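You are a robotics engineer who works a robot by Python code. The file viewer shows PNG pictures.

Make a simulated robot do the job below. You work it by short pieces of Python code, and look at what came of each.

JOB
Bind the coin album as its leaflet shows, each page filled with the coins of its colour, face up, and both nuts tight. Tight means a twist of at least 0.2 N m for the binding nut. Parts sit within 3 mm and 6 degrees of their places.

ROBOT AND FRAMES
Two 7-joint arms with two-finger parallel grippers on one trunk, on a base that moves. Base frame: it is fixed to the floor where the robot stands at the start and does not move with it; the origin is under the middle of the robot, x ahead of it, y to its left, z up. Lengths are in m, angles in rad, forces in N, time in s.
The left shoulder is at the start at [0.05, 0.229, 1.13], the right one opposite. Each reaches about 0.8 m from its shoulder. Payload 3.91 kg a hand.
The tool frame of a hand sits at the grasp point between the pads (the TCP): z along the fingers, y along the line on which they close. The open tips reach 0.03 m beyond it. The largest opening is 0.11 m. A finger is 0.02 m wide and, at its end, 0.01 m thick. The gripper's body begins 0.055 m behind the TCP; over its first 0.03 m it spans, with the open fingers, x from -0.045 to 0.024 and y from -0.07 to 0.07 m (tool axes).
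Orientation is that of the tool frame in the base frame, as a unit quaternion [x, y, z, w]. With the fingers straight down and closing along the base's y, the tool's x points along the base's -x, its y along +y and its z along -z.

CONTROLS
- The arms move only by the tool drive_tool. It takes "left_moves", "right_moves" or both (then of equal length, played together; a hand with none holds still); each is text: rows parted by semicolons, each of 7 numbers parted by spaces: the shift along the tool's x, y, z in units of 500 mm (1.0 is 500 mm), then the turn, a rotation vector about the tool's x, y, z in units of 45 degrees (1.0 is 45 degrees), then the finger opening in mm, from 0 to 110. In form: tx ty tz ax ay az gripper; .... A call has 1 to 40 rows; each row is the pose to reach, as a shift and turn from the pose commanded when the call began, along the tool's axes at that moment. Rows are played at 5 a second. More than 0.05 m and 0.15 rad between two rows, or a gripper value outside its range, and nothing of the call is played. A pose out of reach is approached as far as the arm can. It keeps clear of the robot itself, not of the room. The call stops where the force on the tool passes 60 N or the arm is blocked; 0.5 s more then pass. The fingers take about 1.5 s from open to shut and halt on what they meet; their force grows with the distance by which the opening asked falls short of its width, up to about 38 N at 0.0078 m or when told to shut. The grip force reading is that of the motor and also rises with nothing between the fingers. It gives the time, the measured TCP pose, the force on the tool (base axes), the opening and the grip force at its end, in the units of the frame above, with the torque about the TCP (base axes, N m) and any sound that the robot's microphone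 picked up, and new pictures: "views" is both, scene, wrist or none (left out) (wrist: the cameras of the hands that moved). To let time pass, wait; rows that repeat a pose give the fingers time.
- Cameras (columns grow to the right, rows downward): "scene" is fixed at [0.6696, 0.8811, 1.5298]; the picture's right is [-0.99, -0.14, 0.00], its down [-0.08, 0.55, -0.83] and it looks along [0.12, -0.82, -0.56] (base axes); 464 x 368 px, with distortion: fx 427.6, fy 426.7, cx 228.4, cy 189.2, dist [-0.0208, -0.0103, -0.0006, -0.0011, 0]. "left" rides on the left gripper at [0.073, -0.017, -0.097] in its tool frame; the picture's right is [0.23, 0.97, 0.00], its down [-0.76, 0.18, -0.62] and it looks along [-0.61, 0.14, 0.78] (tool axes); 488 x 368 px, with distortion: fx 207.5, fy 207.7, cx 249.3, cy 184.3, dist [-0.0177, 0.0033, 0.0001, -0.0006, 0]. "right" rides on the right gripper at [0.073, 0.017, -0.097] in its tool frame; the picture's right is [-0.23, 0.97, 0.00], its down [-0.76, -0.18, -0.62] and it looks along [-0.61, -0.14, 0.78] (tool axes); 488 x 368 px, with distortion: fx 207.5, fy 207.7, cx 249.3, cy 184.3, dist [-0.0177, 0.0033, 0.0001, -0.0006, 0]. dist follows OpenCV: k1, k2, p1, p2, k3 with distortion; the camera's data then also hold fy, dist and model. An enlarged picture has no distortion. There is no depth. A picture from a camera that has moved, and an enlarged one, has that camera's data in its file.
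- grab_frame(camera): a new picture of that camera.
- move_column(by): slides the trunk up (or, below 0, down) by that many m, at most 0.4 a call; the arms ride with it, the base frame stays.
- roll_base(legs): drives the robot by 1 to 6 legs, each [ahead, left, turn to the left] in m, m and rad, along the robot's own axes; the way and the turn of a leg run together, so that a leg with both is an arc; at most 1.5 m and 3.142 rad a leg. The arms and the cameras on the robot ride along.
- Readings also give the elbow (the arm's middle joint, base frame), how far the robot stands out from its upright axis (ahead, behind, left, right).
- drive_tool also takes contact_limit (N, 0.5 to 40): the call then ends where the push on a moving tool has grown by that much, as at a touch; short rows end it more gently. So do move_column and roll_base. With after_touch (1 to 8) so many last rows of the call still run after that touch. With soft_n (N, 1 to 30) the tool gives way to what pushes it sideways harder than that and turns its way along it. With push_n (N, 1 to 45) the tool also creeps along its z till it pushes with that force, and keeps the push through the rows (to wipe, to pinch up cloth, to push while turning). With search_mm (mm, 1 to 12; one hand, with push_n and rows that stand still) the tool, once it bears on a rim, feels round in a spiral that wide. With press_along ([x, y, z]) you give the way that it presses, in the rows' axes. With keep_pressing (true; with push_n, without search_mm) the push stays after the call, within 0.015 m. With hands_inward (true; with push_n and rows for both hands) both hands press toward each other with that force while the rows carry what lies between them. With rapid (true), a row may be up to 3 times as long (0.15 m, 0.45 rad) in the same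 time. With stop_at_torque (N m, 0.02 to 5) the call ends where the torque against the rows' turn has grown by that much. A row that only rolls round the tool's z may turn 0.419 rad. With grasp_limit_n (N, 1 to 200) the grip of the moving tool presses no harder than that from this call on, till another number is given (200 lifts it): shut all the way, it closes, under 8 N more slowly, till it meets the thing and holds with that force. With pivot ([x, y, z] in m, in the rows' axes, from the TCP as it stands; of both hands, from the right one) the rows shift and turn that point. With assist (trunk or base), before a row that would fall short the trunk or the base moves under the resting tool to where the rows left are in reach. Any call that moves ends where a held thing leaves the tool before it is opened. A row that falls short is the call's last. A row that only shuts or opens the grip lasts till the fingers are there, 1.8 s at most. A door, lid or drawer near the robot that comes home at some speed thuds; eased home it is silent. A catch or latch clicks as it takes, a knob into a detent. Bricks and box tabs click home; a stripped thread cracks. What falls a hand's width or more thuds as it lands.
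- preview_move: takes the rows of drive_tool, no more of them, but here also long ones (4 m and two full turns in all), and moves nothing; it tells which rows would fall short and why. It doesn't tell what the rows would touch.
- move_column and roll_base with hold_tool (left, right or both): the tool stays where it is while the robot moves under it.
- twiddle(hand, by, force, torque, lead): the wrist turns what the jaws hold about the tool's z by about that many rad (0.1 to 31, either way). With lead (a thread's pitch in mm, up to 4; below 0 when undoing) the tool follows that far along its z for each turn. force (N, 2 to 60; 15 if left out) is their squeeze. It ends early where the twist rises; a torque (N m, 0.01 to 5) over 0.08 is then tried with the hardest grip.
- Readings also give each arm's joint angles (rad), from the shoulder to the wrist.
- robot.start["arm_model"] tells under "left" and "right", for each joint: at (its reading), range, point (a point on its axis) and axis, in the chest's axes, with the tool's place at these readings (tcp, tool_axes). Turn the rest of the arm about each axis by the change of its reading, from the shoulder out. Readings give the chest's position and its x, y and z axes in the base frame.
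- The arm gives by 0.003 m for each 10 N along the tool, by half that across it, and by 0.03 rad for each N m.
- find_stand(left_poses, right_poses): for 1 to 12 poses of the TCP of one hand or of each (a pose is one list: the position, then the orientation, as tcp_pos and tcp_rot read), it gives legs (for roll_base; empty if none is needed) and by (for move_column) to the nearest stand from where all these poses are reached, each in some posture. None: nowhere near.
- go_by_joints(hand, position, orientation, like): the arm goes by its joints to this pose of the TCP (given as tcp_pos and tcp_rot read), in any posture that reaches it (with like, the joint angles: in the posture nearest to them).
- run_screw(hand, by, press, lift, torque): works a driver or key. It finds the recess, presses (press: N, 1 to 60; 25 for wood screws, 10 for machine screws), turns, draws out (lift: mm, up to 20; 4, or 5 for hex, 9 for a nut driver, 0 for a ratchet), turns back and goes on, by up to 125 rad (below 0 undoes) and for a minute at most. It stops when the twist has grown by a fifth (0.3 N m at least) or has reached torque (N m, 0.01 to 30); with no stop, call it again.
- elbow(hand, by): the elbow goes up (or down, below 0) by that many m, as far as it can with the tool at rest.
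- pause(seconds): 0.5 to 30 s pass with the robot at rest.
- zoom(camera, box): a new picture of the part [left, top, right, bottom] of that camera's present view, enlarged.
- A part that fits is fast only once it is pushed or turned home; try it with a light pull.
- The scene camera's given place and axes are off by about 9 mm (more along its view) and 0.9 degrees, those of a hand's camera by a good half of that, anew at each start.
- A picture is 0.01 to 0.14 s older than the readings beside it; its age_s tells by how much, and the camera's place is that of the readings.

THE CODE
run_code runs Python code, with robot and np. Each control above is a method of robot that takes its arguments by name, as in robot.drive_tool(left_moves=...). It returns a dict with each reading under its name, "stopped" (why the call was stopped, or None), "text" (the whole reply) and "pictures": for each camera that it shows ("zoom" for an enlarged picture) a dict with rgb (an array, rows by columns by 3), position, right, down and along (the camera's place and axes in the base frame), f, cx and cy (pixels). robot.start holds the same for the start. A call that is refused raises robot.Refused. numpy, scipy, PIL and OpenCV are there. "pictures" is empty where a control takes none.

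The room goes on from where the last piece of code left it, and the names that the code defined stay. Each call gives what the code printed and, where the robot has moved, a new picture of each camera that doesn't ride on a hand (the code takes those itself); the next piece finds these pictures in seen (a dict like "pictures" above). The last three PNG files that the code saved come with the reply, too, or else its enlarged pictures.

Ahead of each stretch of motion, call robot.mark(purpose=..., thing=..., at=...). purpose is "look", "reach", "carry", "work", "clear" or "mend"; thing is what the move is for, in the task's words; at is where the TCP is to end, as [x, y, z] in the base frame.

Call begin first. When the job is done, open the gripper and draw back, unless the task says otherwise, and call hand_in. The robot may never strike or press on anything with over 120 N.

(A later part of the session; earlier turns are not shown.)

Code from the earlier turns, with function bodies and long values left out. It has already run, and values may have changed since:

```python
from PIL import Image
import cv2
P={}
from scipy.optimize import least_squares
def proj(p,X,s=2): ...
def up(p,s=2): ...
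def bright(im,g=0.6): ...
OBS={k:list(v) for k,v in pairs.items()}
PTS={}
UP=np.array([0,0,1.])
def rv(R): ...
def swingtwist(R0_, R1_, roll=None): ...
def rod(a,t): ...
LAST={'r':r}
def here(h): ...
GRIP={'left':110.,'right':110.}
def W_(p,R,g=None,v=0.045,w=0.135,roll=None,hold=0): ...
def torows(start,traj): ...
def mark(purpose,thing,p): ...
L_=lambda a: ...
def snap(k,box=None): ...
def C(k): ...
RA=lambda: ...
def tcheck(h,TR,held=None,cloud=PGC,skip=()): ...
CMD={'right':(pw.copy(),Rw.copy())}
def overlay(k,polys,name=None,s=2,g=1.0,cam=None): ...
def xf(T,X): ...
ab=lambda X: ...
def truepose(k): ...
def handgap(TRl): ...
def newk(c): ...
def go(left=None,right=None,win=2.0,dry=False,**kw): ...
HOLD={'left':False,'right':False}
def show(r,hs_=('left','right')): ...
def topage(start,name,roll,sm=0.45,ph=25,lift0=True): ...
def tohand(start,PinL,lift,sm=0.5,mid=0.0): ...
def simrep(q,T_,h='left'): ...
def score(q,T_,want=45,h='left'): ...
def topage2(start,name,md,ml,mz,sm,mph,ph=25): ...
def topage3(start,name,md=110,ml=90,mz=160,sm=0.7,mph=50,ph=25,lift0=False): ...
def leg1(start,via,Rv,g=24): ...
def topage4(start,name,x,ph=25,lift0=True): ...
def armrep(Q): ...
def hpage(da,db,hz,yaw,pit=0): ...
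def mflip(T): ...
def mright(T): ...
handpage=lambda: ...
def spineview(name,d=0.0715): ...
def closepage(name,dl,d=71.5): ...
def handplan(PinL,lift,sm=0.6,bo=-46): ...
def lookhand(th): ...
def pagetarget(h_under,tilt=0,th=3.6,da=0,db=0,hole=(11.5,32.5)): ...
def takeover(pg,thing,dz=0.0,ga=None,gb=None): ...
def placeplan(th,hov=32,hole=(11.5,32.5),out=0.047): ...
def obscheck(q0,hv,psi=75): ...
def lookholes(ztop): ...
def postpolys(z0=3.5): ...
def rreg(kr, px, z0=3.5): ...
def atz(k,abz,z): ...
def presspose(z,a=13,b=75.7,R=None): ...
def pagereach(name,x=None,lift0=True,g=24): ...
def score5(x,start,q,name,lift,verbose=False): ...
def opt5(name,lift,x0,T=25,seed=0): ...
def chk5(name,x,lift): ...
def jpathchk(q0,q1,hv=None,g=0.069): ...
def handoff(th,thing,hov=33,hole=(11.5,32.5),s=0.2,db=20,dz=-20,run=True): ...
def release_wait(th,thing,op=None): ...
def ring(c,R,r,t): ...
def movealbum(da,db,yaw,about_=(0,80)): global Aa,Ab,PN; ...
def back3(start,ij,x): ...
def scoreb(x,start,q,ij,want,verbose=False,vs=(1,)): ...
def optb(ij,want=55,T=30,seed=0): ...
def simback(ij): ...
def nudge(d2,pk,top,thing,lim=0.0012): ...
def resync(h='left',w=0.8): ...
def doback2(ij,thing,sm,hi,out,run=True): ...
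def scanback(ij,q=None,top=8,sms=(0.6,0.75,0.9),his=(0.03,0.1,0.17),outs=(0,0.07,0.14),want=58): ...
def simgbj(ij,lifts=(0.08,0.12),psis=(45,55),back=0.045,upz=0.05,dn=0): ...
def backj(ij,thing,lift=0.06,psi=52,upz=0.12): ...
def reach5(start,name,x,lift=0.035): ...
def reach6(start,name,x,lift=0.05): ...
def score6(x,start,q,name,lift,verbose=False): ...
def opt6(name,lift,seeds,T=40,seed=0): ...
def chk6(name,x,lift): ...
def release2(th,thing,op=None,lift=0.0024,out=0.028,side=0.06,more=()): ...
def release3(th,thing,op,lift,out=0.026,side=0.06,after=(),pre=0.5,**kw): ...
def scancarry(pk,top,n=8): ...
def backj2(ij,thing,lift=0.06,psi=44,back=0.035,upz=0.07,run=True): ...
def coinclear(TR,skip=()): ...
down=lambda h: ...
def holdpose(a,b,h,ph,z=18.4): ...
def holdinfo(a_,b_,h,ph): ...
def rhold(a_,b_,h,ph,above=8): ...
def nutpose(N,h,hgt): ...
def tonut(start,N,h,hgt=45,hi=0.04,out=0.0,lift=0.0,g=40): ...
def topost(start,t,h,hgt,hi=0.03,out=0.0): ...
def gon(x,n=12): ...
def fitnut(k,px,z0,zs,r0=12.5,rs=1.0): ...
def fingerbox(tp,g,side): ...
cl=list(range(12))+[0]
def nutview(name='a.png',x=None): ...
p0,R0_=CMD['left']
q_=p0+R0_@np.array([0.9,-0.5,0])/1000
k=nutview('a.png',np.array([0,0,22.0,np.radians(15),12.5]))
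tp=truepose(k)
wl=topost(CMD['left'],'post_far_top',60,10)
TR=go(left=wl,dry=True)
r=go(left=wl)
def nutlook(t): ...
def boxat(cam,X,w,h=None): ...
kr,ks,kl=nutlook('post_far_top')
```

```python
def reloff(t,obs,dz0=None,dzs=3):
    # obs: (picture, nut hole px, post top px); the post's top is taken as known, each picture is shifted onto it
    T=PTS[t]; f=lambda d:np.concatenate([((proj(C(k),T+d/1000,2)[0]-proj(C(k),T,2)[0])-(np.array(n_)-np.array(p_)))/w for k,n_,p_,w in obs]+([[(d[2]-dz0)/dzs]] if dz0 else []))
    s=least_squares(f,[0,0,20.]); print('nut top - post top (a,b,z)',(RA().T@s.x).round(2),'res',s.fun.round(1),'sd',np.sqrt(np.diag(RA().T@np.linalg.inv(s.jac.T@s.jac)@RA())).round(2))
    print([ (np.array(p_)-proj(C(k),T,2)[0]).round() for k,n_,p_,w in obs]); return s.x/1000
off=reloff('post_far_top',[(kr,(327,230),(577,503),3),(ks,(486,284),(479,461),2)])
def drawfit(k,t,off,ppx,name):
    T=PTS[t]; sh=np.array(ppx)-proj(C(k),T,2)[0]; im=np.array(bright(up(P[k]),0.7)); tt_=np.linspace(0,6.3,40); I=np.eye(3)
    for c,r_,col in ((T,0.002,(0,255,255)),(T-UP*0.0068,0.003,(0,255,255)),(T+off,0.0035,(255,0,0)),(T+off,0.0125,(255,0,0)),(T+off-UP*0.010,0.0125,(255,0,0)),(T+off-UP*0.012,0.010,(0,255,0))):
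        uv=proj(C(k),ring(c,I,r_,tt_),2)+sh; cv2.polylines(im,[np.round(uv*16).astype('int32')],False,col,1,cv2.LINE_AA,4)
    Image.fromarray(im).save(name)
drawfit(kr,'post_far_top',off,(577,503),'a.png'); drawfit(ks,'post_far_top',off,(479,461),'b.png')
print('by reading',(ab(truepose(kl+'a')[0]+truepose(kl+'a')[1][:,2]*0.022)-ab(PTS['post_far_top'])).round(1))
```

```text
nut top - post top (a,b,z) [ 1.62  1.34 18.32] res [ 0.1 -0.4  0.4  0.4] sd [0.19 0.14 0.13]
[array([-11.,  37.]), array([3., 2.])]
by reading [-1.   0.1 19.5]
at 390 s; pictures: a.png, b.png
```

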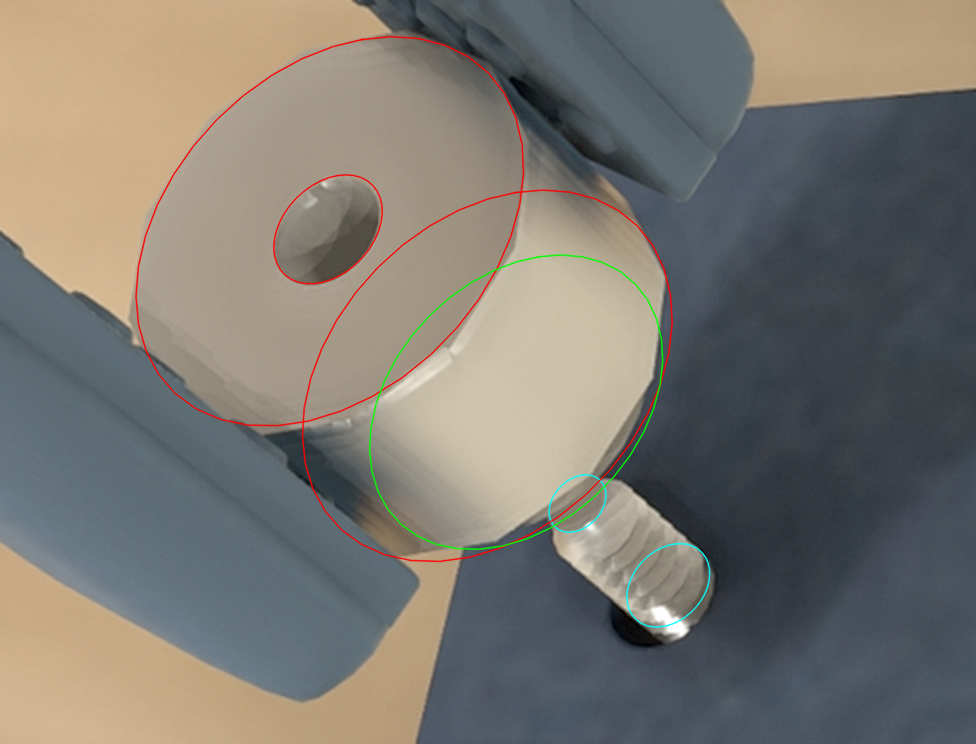

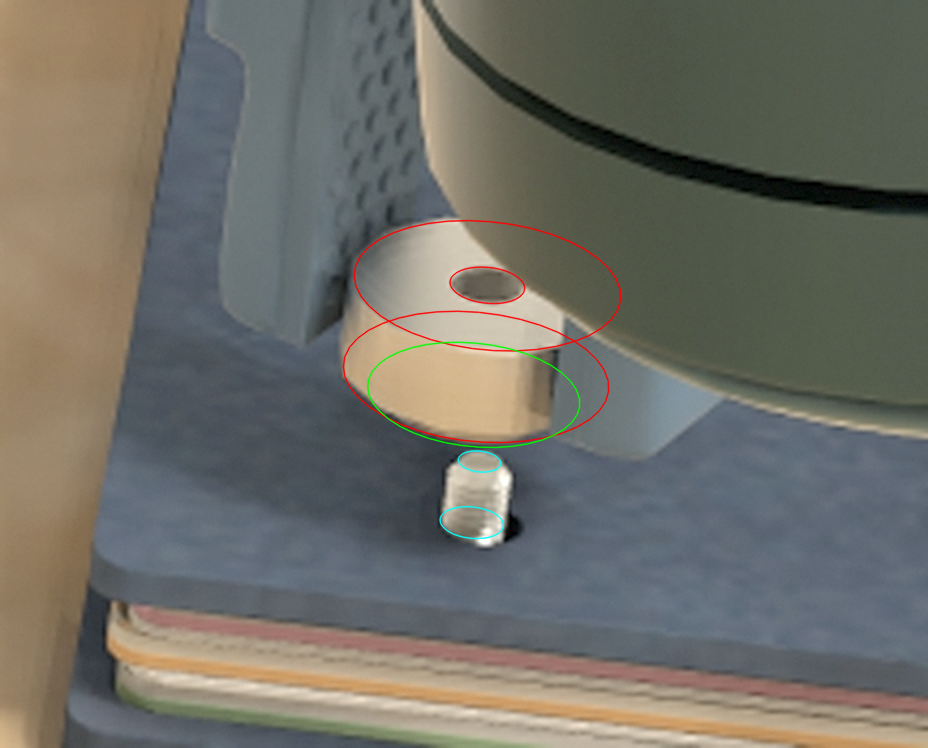

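```python
p0,R0_=CMD['right']; q_=p0-UP*0.005
mark('work','front cover (hold the album still)',p0-UP*0.008)
r=robot.drive_tool(right_moves=torows((p0,R0_),[(q_,R0_,0)]*4),push_n=10,press_along=[float(x) for x in R0_.T@(-UP)],keep_pressing=True,grasp_limit_n=20); show(r,['right']); CMD['right']=here('right'); GRIP['right']=0
print(ab(here('right')[0]+here('right')[1]@np.array([-0.0085,0,0.0295])).round(1))
kr,ks,kl=nutlook('post_far_top')
```

```text
t 390.7 stopped None chest z 1.1746
  right [0.4762, -0.3743, 0.91] F [1.5, 0.1, 10.6] T [0.04, -0.18, 0.02] w 0.0001 gf 30.0 q [1.461, 0.909, -1.93, 1.99, 0.585, -0.466, -2.21] swivel 101
[165.6  26.   20.7]
at 391 s; pictures: scene, a.png, b.png, c.png
```

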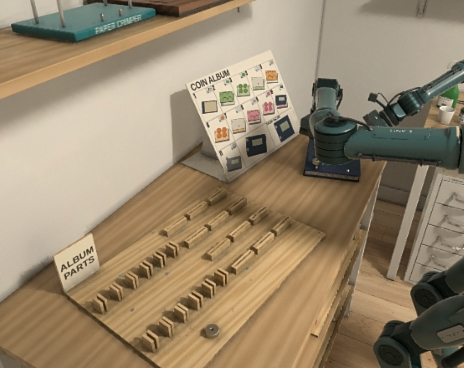

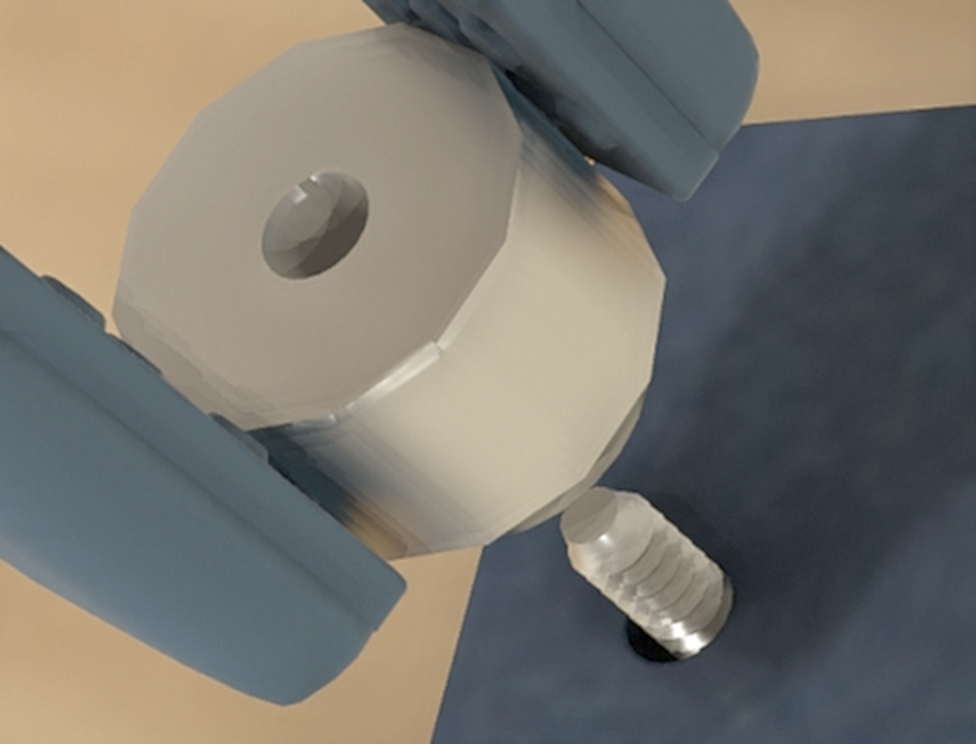

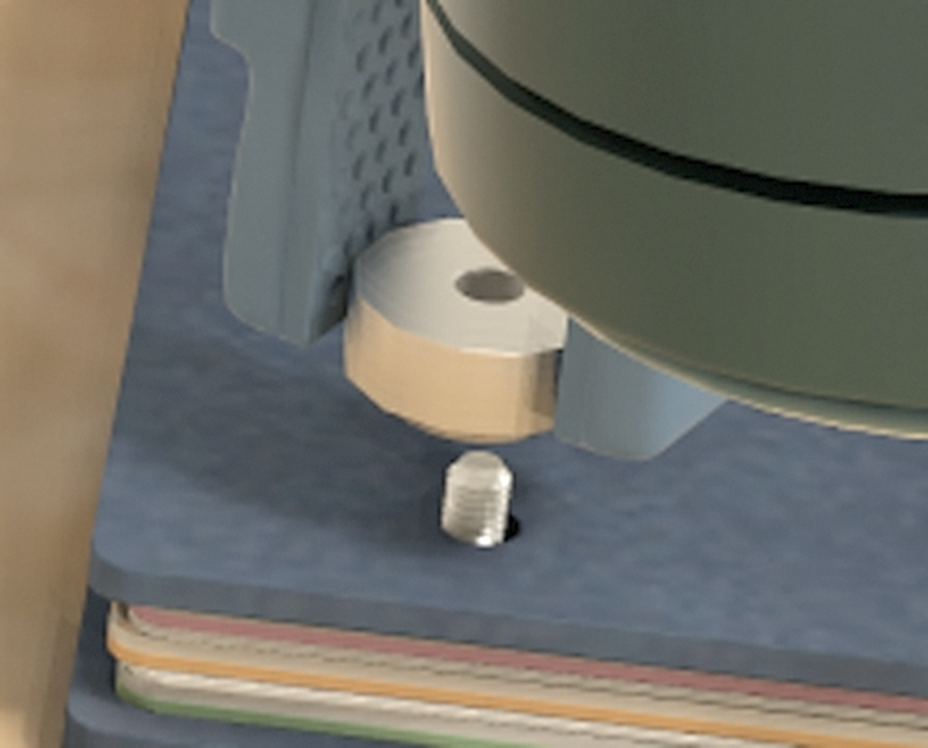

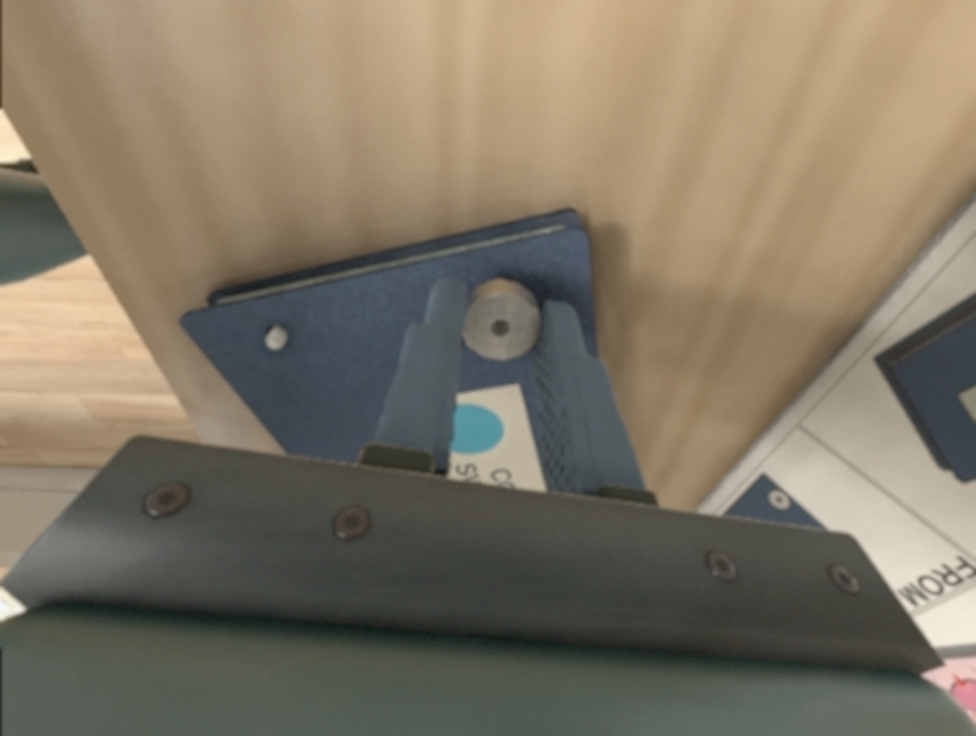

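```python
off=reloff('post_far_top',[(kr,(315,225),(589,515),3),(ks,(490,285),(479,461),2)])
BR=boxat('right',PTS['post_far_top']+UP*0.006,64); BS=boxat('scene',PTS['post_far_top']+UP*0.006,30); print(BR,BS,P[kr]['cx'],P[ks]['cx'])
def nutlook2():
    kr=newk('r')+'a'; snap(kr,BR); ks='s_nut%d'%len(P); snap(ks,BS)
    bright(up(P[kr]),0.7).save('a.png'); bright(up(P[ks]),0.7).save('b.png'); return kr,ks
p0,R0_=CMD['left']; d=-off*[1,1,0]*0.9-UP*(off[2]-0.012-0.002)
mark('carry','binding nut',p0+d-UP*0.003); r=go(left=[W_(p0+d,R0_,v=0.004)],win=1)
kr2,ks2=nutlook2(); print(P[kr2]['cx'],P[ks2]['cx'],r['right_wrist_force'])
```

```text
nut top - post top (a,b,z) [ 1.23  1.   18.51] res [ 0.1 -0.2  0.2  0.2] sd [0.19 0.14 0.12]
[array([ 1., 44.]), array([3., 2.])]
[63, 26, 127, 74] [301, 152, 331, 174] 1399.0 -1115.6
t 391.6 stopped None chest z 1.1745
  left [0.5976, -0.2227, 0.927] F [0.5, -0.4, -0.3] T [0.02, 0.0, -0.06] w 0.0249 gf 28.6 q [1.391, 0.36, -1.489, 1.393, -1.738, 1.559, 2.642] swivel 83
  left rows 3, miss mm [-0.4  0.9  0.1] deg [ 0.02  0.05 -0.22]
1399.0 -1115.6 [-0.4, 0.1, 11.1]
at 392 s; pictures: scene, a.png, b.png
```

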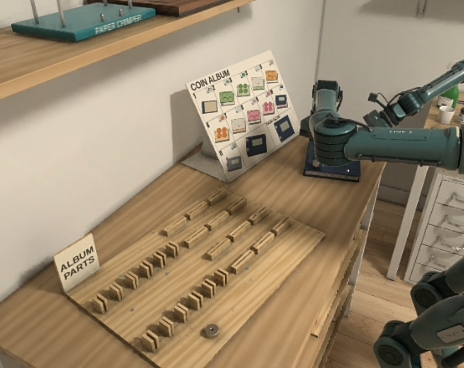

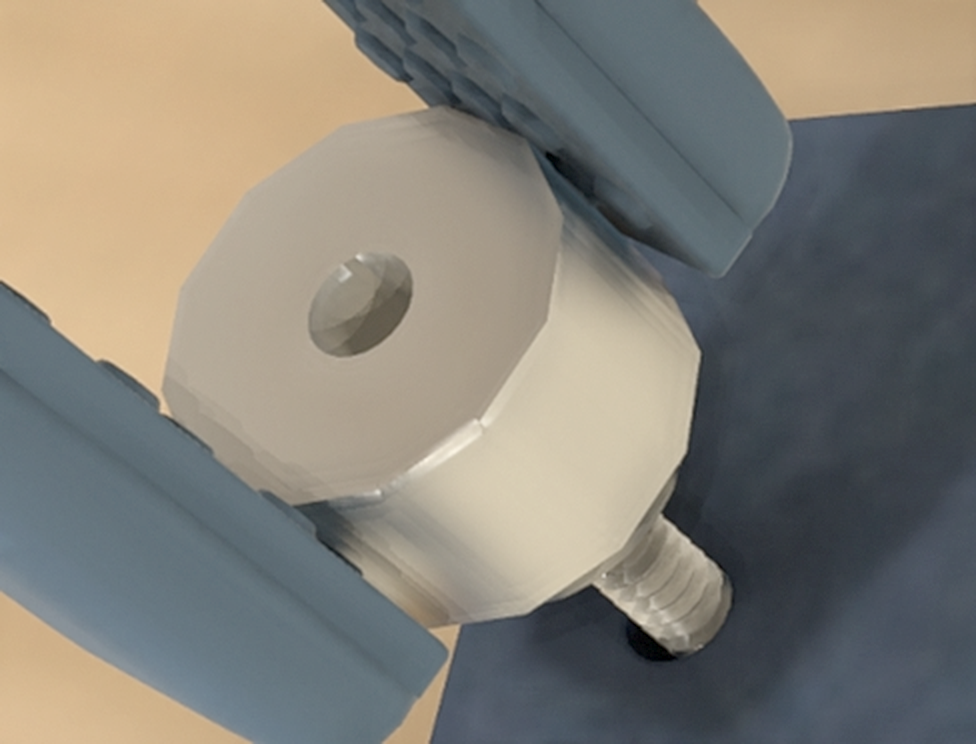

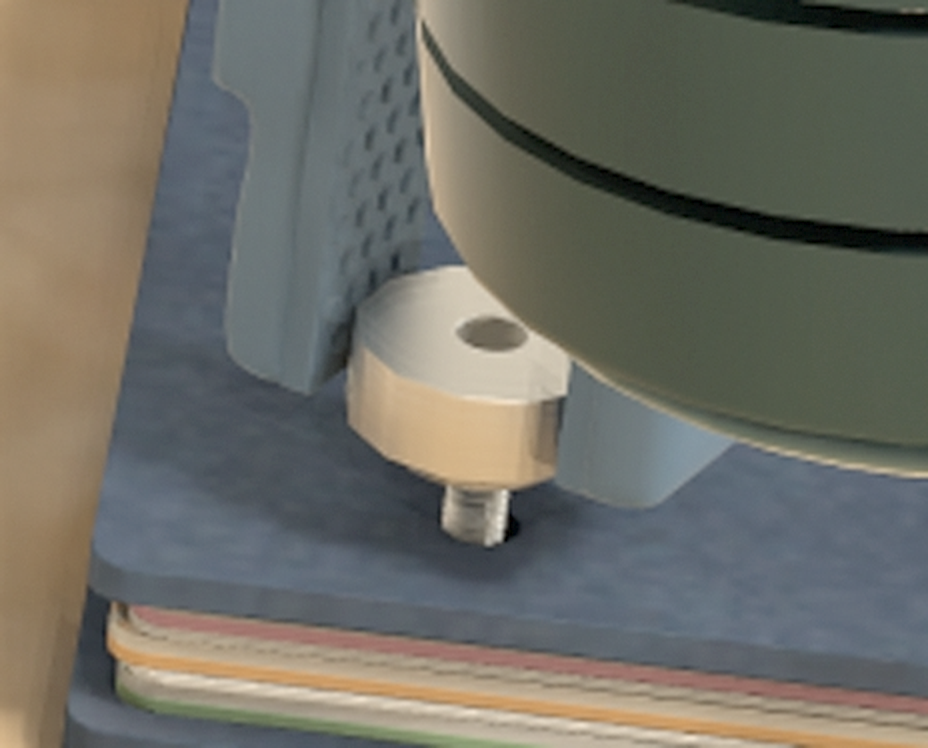

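```python
off=reloff('post_far_top',[(kr2,(360,304),(588,514),3),(ks2,(492,334),(479,461),2)])
drawfit(kr2,'post_far_top',off,(588,514),'a.png')
```

```text
nut top - post top (a,b,z) [-0.42  0.31 14.23] res [-0.   0.2 -0.2 -0.1] sd [0.19 0.14 0.12]
[array([ 1., 45.]), array([3., 2.])]
at 392 s; pictures: a.png
```

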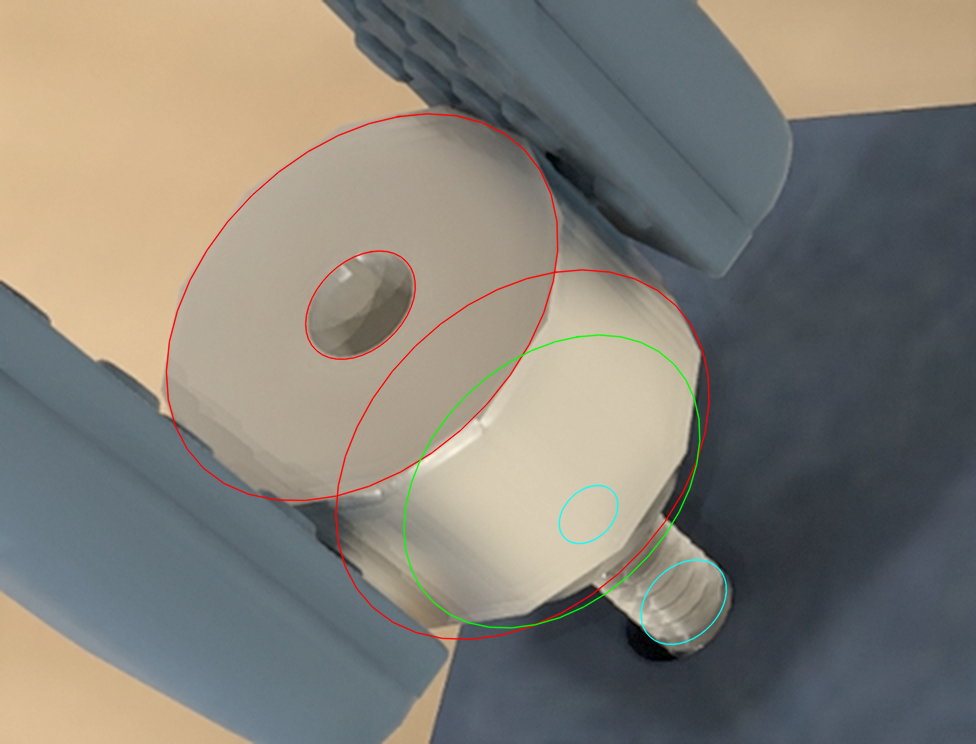

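```python
import inspect
p0,R0=here('left'); print(p0,CMD['left'][0])
mark('carry','binding nut onto the far post',p0-UP*0.003)
r=robot.drive_tool(left_moves='; '.join(['0 0 0 0 0 0 0']*5),push_n=3); show(r,['left','right'])
p1,R1=here('left'); print((p1-p0)*1000, np.degrees(rv(R1@R0.T)))
kr,ks=nutlook2()
```

```text
[ 0.5983 -0.2228  0.9265] [ 0.5987 -0.2237  0.9264]
t 392.8 stopped None chest z 1.1745
  left [0.5974, -0.2242, 0.9221] F [-0.6, 0.0, 0.2] T [-0.02, 0.01, 0.04] w 0.0249 gf 28.4 q [1.384, 0.356, -1.492, 1.388, -1.744, 1.552, 2.641] swivel 83
  right [0.4761, -0.3743, 0.91] F [0.2, 0.5, 10.4] T [0.05, -0.14, -0.01] w 0.0001 gf 29.5 q [1.463, 0.909, -1.93, 1.99, 0.586, -0.466, -2.21] swivel 101
[-0.5909  0.7619 -4.898 ] [ 0.0843  0.0173 -0.0496]
at 393 s; pictures: scene, a.png, b.png
```

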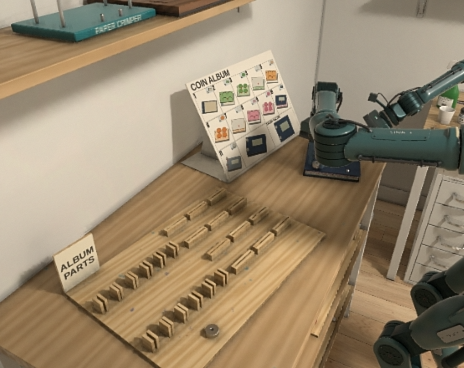

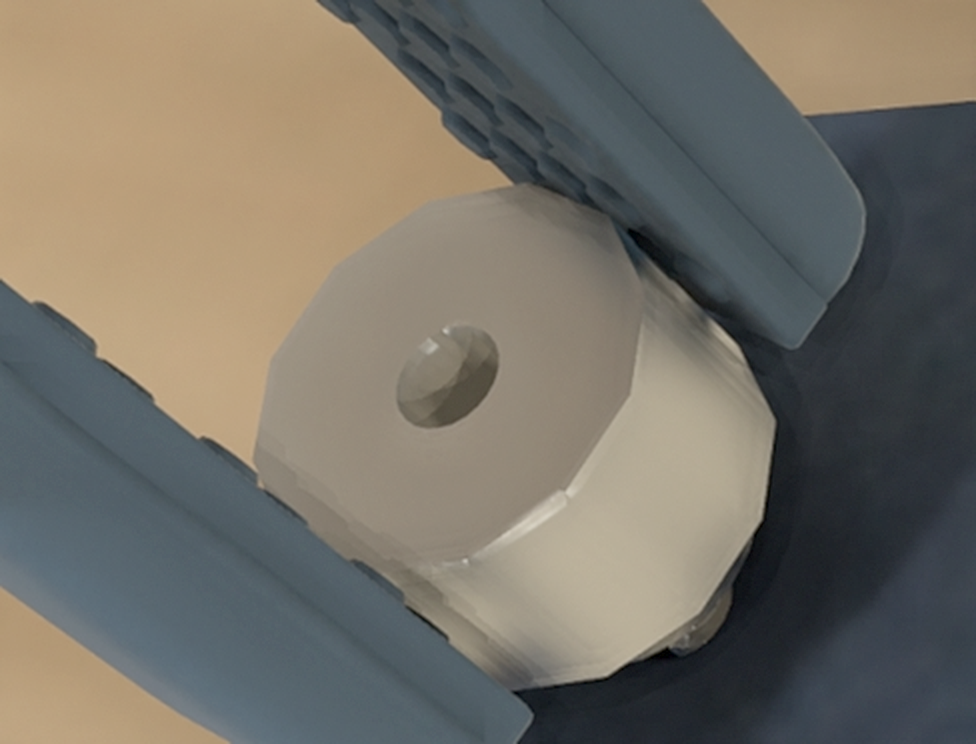

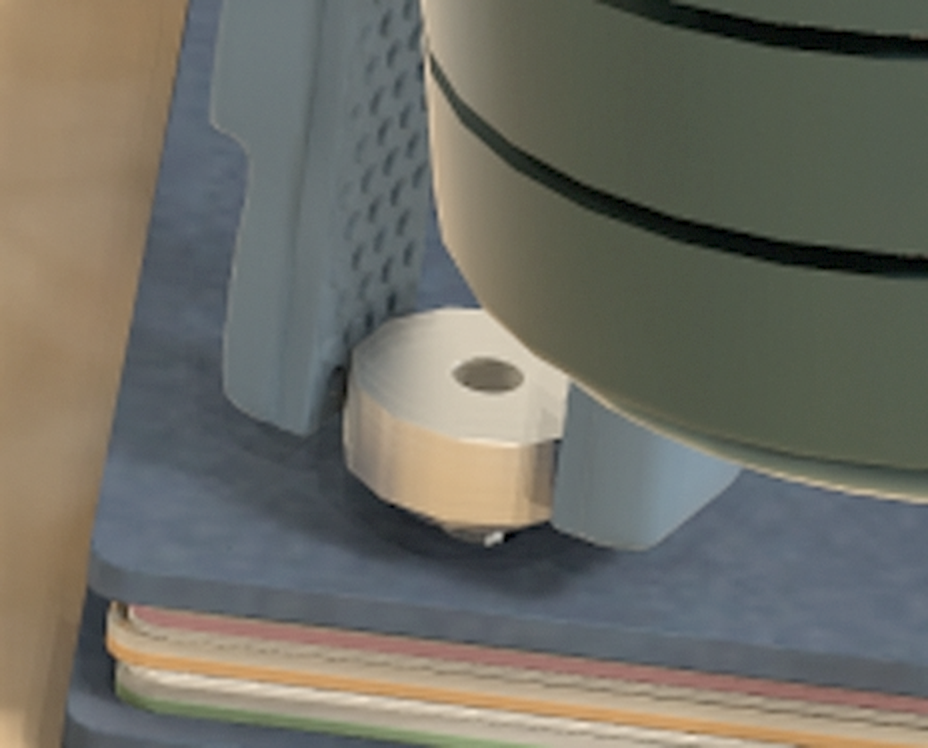

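```python
d=reloff('post_far_top',[(kr,(448,376),(588,514),3),(ks,(488,375),(479,461),2)])
print(LAST['r']['text'])
```

```text
nut top - post top (a,b,z) [0.18 0.26 9.45] res [-0.1  0.4 -0.4 -0.4] sd [0.19 0.15 0.13]
[array([ 1., 46.]), array([3., 2.])]
t: 392.8
left_tcp_pos: [0.5974, -0.2242, 0.9221]
left_tcp_rot: [0.867, 0.498, 0.0, 0.001]
left_wrist_force: [-0.6, 0.0, 0.2]
left_mean force: [-0.23, 0.01, 0.15]
left_wrist_torque: [-0.02, 0.01, 0.04]
left_gripper_width: 0.0249
left_grip_force: 28.4
left_joint angles: [1.384, 0.356, -1.492, 1.388, -1.744, 1.552, 2.641]
left_elbow: [0.5864, 0.0761, 1.1202]
right_tcp_pos: [0.4761, -0.3743, 0.91]
right_tcp_rot: [0.902, 0.078, 0.424, -0.034]
right_wrist_force: [0.2, 0.5, 10.4]
right_mean force: [0.04, 0.07, 9.82]
right_still pressing with: 10
right_wrist_torque: [0.05, -0.14, -0.01]
right_gripper_width: 0.0001
right_grip_force: 29.5
right_joint angles: [1.463, 0.909, -1.93, 1.99, 0.586, -0.466, -2.21]
right_elbow: [0.0872, -0.5301, 1.1455]
left joints allow a turn about the tool's z of: [5.585, -0.349]
trunk travel left (down, up): [-0.395, 0.108]
robot x, y, heading: [0.1284, -0.0058, -0.571]
stands out: [0.571, 0.295, 0.382, 0.53]
chest position: [0.1254, -0.005, 1.1745]
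chest axes: [[0.8403, -0.5422, 0.0008], [0.5422, 0.8403, -0.0002], [-0.0006, 0.0006, 1.0]]
at 393 s; pictures: none, as the robot has not moved
```

```python
p,R=here('left')
TR=[(p-UP*0.004,R@rod(np.array([0,0,1.]),a),33) for a in np.linspace(0,5.5,23)]
tcheck('left',TR); print(handgap(TR))
print([ (o if isinstance(o,str) else o) for o in (OBS.keys() if isinstance(globals().get('OBS'),dict) else [])])
```

```text
left hand (0.031, 'table', 0) wrist (0.149, 'table', 0)
89
['paper_near_post', 'paper_far_post', 'paper_near_out', 'post_near_top', 'post_far_top', 'spot', 'spot2', 'spot3', 'nut1', 'nut2', 'spot4', 'spot5', 'greenbot', 'pinkbot', 'orangebot', 'paper_far_out', 'spot6', 'ghole_lo', 's2hole', 's1hole', 'leafbase', 'spot7', 'tie_cf', 'tie_cn', 'gh_far', 'gh_near']
at 393 s; pictures: none, as the robot has not moved
```

```python
p0,R0=here('left')
mark('work','binding nut on the far post',p0-UP*0.001)
angs=np.r_[0.15,np.linspace(0.5,5.3,13)]
rows='; '.join('0 0 0 0 0 %.4f 0'%(a/(np.pi/4)) for a in angs)
try:
    r=robot.drive_tool(left_moves=rows,push_n=3,stop_at_torque=0.3)
except robot.Refused as e:
    print('refused',e); r=None
if r:
    show(r,['left','right']); p1,R1=here('left'); print((p1-p0)*1000, np.degrees(rv(R1@R0.T)))
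    kr,ks=nutlook2()
```

```text
t 396.4 stopped None chest z 1.176
  left [0.5971, -0.2224, 0.9215] F [-1.2, -1.1, 1.9] T [0.02, 0.04, 0.03] w 0.0249 gf 28.6 q [1.473, 0.36, -1.634, 1.389, -1.641, 1.456, -2.648] swivel 91
  right [0.4758, -0.3743, 0.91] F [0.1, 0.0, 10.8] T [0.05, -0.18, 0.02] w 0.0001 gf 30.0 q [1.463, 0.909, -1.932, 1.99, 0.586, -0.466, -2.21] swivel 101
[-0.1451 -0.6265 -1.681 ] [-0.1849  0.0368 56.3382]
at 396 s; pictures: scene, a.png, b.png
```

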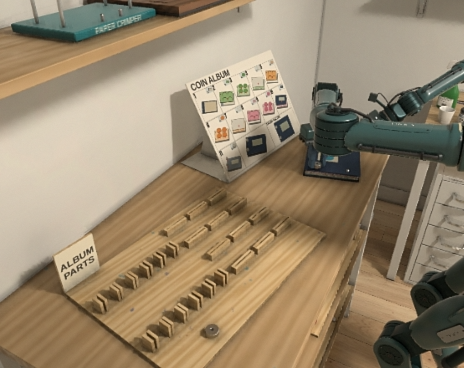

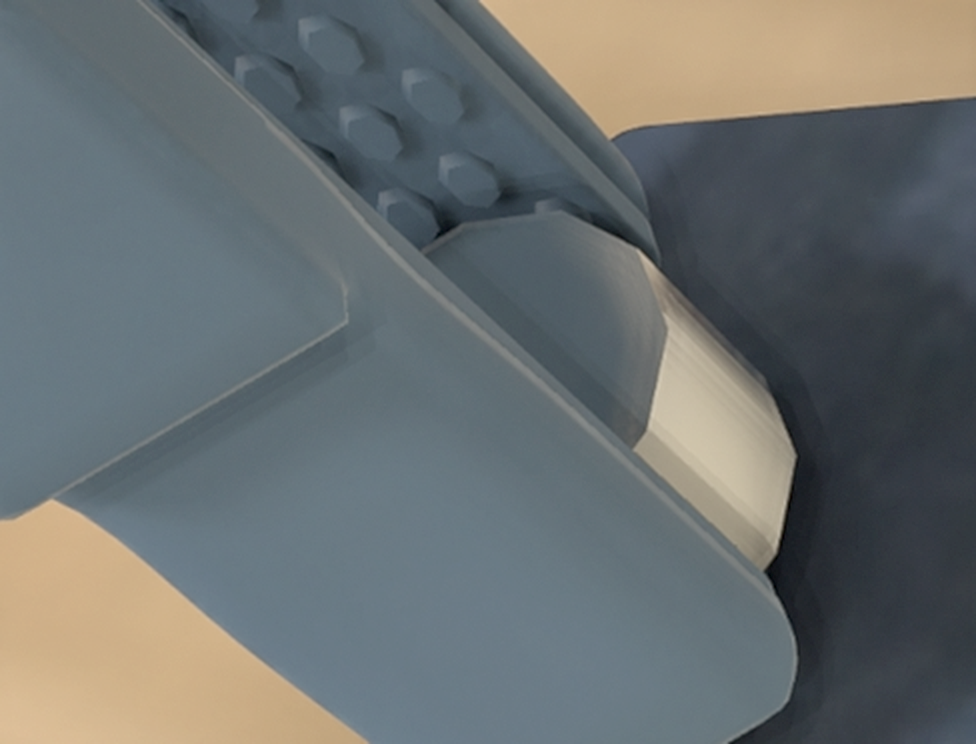

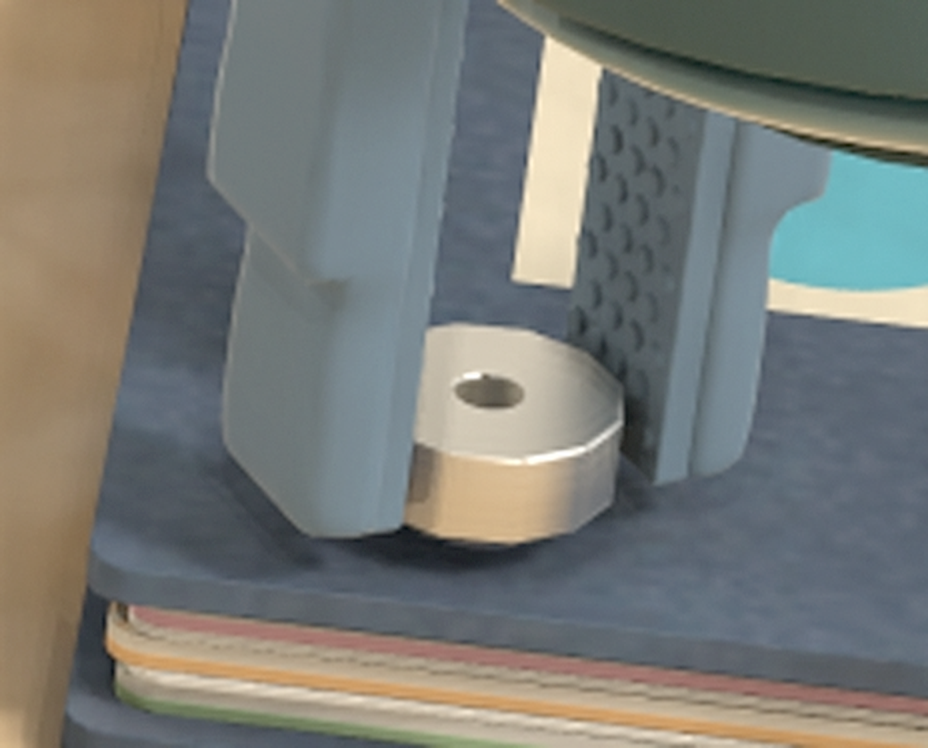

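```python
p0,R0=here('left')
mark('work','binding nut on the far post',p0-UP*0.003)
r=robot.twiddle(hand='left',by=28,force=15,torque=0.32,lead=1.0)
show(r,['left','right']); p1,R1=here('left'); print((p1-p0)*1000, np.degrees(rv(R1@R0.T)))
CMD['left']=(p1,R1); GRIP['left']=r['left_gripper_width']*1000; HOLD['left']=False
kr,ks=nutlook2()
```

```text
Traceback (most recent call last):
  File "code245", line 3, in <module>
    r=robot.twiddle(hand='left',by=28,force=15,torque=0.32,lead=1.0)
Refused: the controller broke the call off; the robot may have moved
at 469 s; pictures: scene
```

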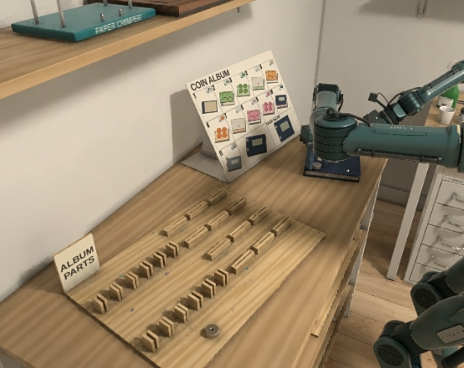

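```python
r=robot.pause(seconds=0.5); print(r['text']); LAST['r']=r
p1,R1=here('left'); print((p1-p0)*1000, np.degrees(rv(R1@R0.T)))
kr,ks=nutlook2()
kl=newk('l'); snap(kl,[190,95,320,225]); bright(up(P[kl]),0.7).save('c.png')
```

```text
t: 469.7
left_tcp_pos: [0.5977, -0.2221, 0.9176]
left_tcp_rot: [0.498, 0.867, -0.003, 0.007]
left_wrist_force: [-1.0, 0.6, -1.2]
left_mean force: [-0.47, 0.11, -0.15]
left_wrist_torque: [-0.03, -0.02, -0.02]
left_gripper_width: 0.0391
left_grip_force: 0.1
left_joint angles: [1.44, 0.37, -1.588, 1.41, -1.691, 1.475, -2.566]
left_elbow: [0.5894, 0.0813, 1.1349]
right_tcp_pos: [0.4761, -0.3742, 0.9104]
right_tcp_rot: [0.902, 0.078, 0.424, -0.034]
right_wrist_force: [0.3, -0.2, 0.7]
right_mean force: [-0.18, 0.01, 1.06]
right_wrist_torque: [0.0, 0.0, -0.01]
right_gripper_width: 0.0001
right_grip_force: 29.4
right_joint angles: [1.463, 0.911, -1.93, 1.993, 0.585, -0.468, -2.208]
right_elbow: [0.085, -0.5319, 1.1466]
trunk travel left (down, up): [-0.395, 0.108]
robot x, y, heading: [0.1284, -0.0058, -0.571]
stands out: [0.56, 0.295, 0.384, 0.53]
chest position: [0.126, -0.006, 1.1749]
chest axes: [[0.8403, -0.5422, 0.0001], [0.5422, 0.8403, 0.0], [-0.0001, 0.0001, 1.0]]
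[ 0.2249  0.7084 -1.6083] [-0.6689 -0.4927  4.2112]
at 470 s; pictures: scene, a.png, b.png, c.png
```

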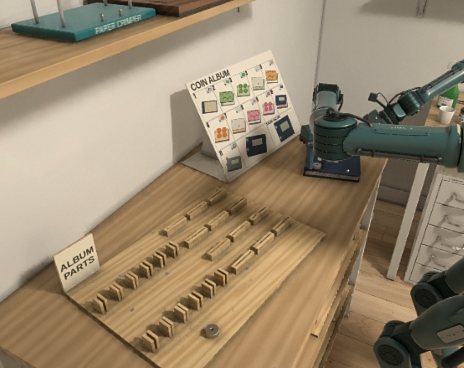

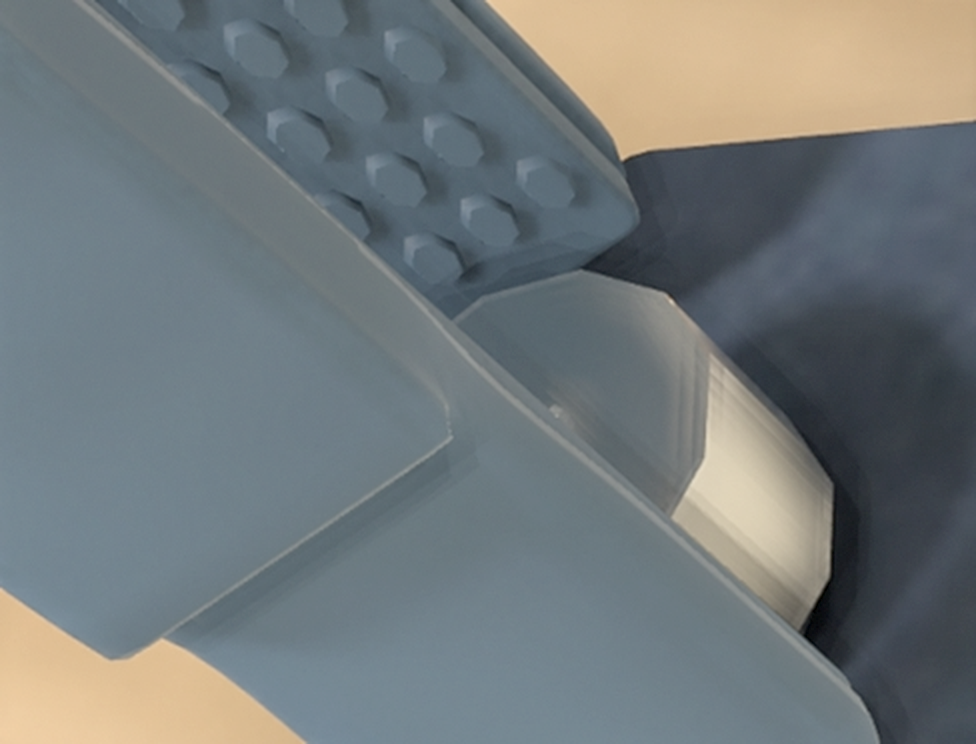

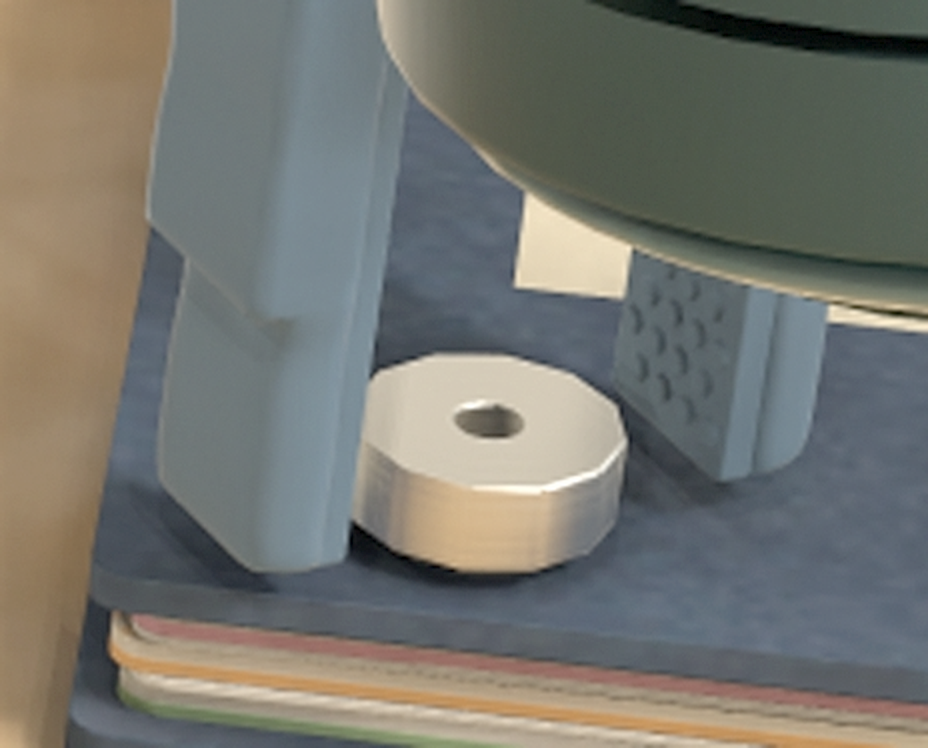

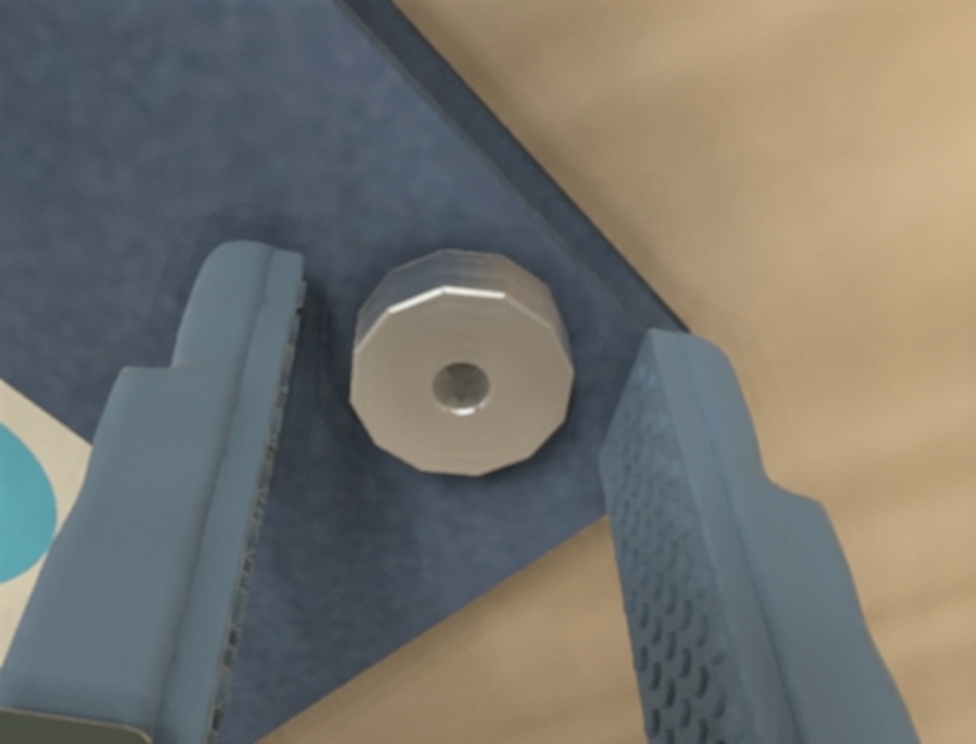

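```python
px=[(445,286),(505,292),(553,325),(574,374),(566,423),(530,460),(477,476),(421,470),(374,440),(350,395),(355,345),(391,305)]
o=fitnut(kl,px,22,2); print(o)
```

```text
nut in tool [ 1.15 -0.16 21.88] turn 9.2 R 12.77 rms 1.45
[ 1.1484 -0.1601 21.8772  0.1599 12.7726]
at 470 s; pictures: none, as the robot has not moved
```

```python
pr,Rr=here('right')
mark('work','hold the album cover down',pr)
dz=Rr.T@np.array([0,0,-1.])
r=robot.drive_tool(right_moves='; '.join(['0 0 0 0 0 0 0']*5),push_n=10,press_along=L_(dz),keep_pressing=True); show(r,['right'])
p1,R1=here('left'); CMD['left']=(p1,R1)
N_=p1+R1@np.array([1.15,-0.16,21.9])/1000
hdg=np.degrees(np.arctan2(*(-R1[:2,0])[::-1])); print('heading?',hdg, np.degrees(rv(down(hdg).T@R1)))
```

```text
t 470.8 stopped None chest z 1.175
  right [0.4768, -0.3743, 0.91] F [0.2, -1.7, 9.3] T [0.03, -0.18, 0.02] w 0.0001 gf 30.0 q [1.449, 0.911, -1.92, 1.986, 0.56, -0.457, -2.201] swivel 101
heading? -59.722461638043974 [  -1.5197   -0.0285 -179.9934]
at 471 s; pictures: scene
```

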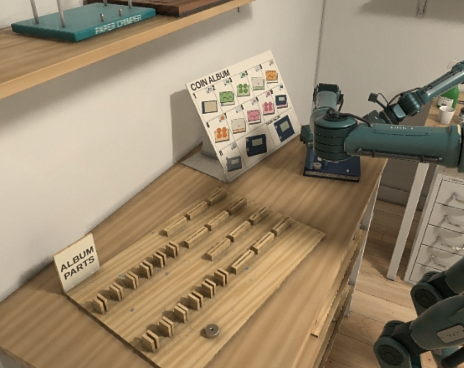

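```python
tgt=N_+UP*0.022; Rt=down(120.28+35.8)
mark('reach','binding nut on the far post',tgt)
f,_,_=swingtwist(R1,Rt)
tr=[(p1+(tgt-p1)*s,f(s),g) for s,g in [(0.2,38),(0.4,37),(0.6,35),(0.8,33),(1,31)]]+[(tgt,Rt,0)]
r=robot.drive_tool(left_moves=torows((p1,R1),tr),grasp_limit_n=200); show(r,['left','right'])
CMD['left']=(tgt,Rt); HOLD['left']=True; GRIP['left']=24
print([l for l in r['text'].split('\n') if 'allow' in l or 'press' in l])
kl=newk('l'); snap(kl,[190,95,320,225]); bright(up(P[kl]),0.7).save('c.png')
```

```text
t 472.7 stopped None chest z 1.175
  left [0.5959, -0.2217, 0.9177] F [0.0, -0.8, 0.3] T [-0.04, -0.03, 0.05] w 0.0242 gf 37.5 q [1.424, 0.363, -1.567, 1.398, -1.696, 1.499, -1.95] swivel 87
  right [0.4769, -0.3741, 0.91] F [0.6, 0.3, 9.5] T [0.01, -0.11, -0.03] w 0.0001 gf 29.0 q [1.447, 0.911, -1.92, 1.988, 0.56, -0.459, -2.199] swivel 101
['right_still pressing with: 10', "left joints allow a turn about the tool's z of: [1.047, -5.236]"]
at 473 s; pictures: scene, c.png
```

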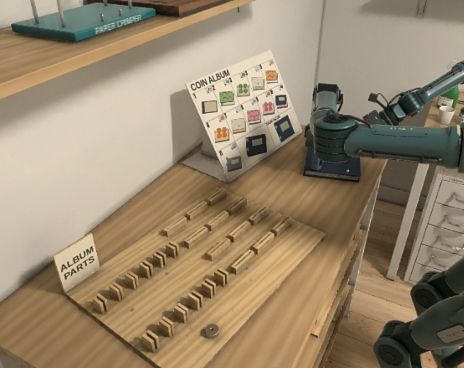

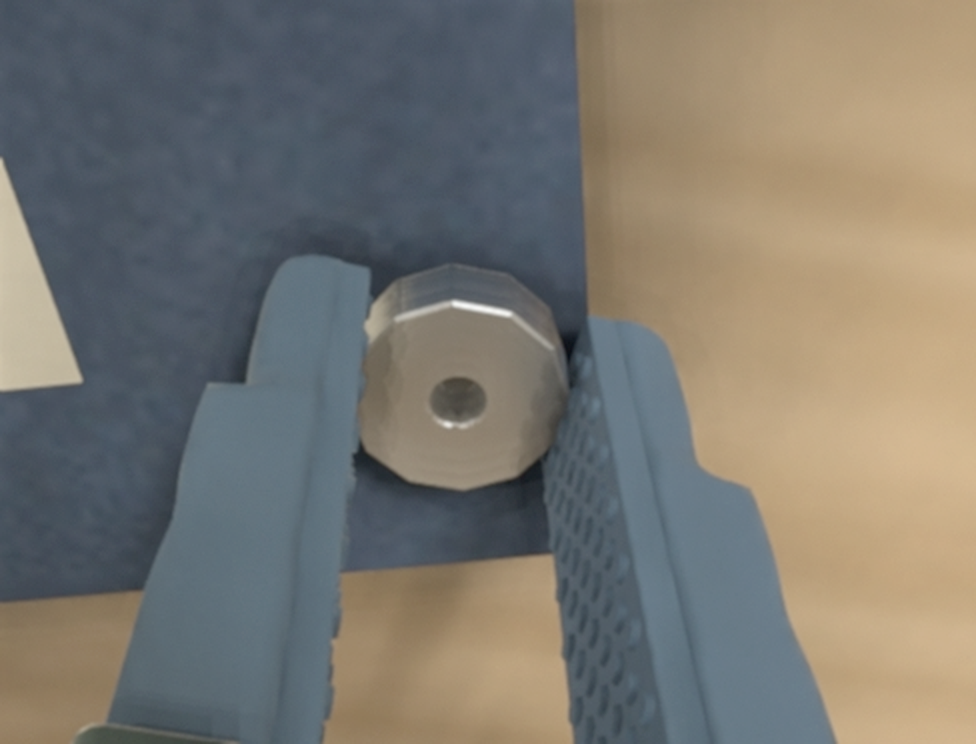

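```python
p0,R0=here('left')
mark('work','tighten the binding nut on the far post',p0)
rows='; '.join('0 0 0 0 0 %.5f 0'%(a/(np.pi/4)) for a in np.arange(1,41)*0.02)
r=robot.drive_tool(left_moves=rows,stop_at_torque=0.28); show(r,['left','right'])
p1,R1=here('left'); print((p1-p0)*1000, np.degrees(rv(R1@R0.T)))
kl2=newk('l'); snap(kl2,[190,95,320,225]); bright(up(P[kl2]),0.7).save('c.png')
```

```text
t 481.8 stopped None chest z 1.175
  left [0.5969, -0.2218, 0.9181] F [1.5, -0.2, 0.0] T [0.01, 0.04, 0.14] w 0.0241 gf 37.7 q [1.44, 0.363, -1.59, 1.396, -1.679, 1.484, -2.744] swivel 88
  right [0.477, -0.3738, 0.91] F [0.0, -0.1, 9.7] T [0.04, -0.15, 0.03] w 0.0001 gf 29.9 q [1.447, 0.911, -1.92, 1.988, 0.559, -0.459, -2.199] swivel 101
[ 1.9948  0.6021 -0.049 ] [  0.0653  -0.1872 -45.5529]
at 482 s; pictures: scene, c.png
```

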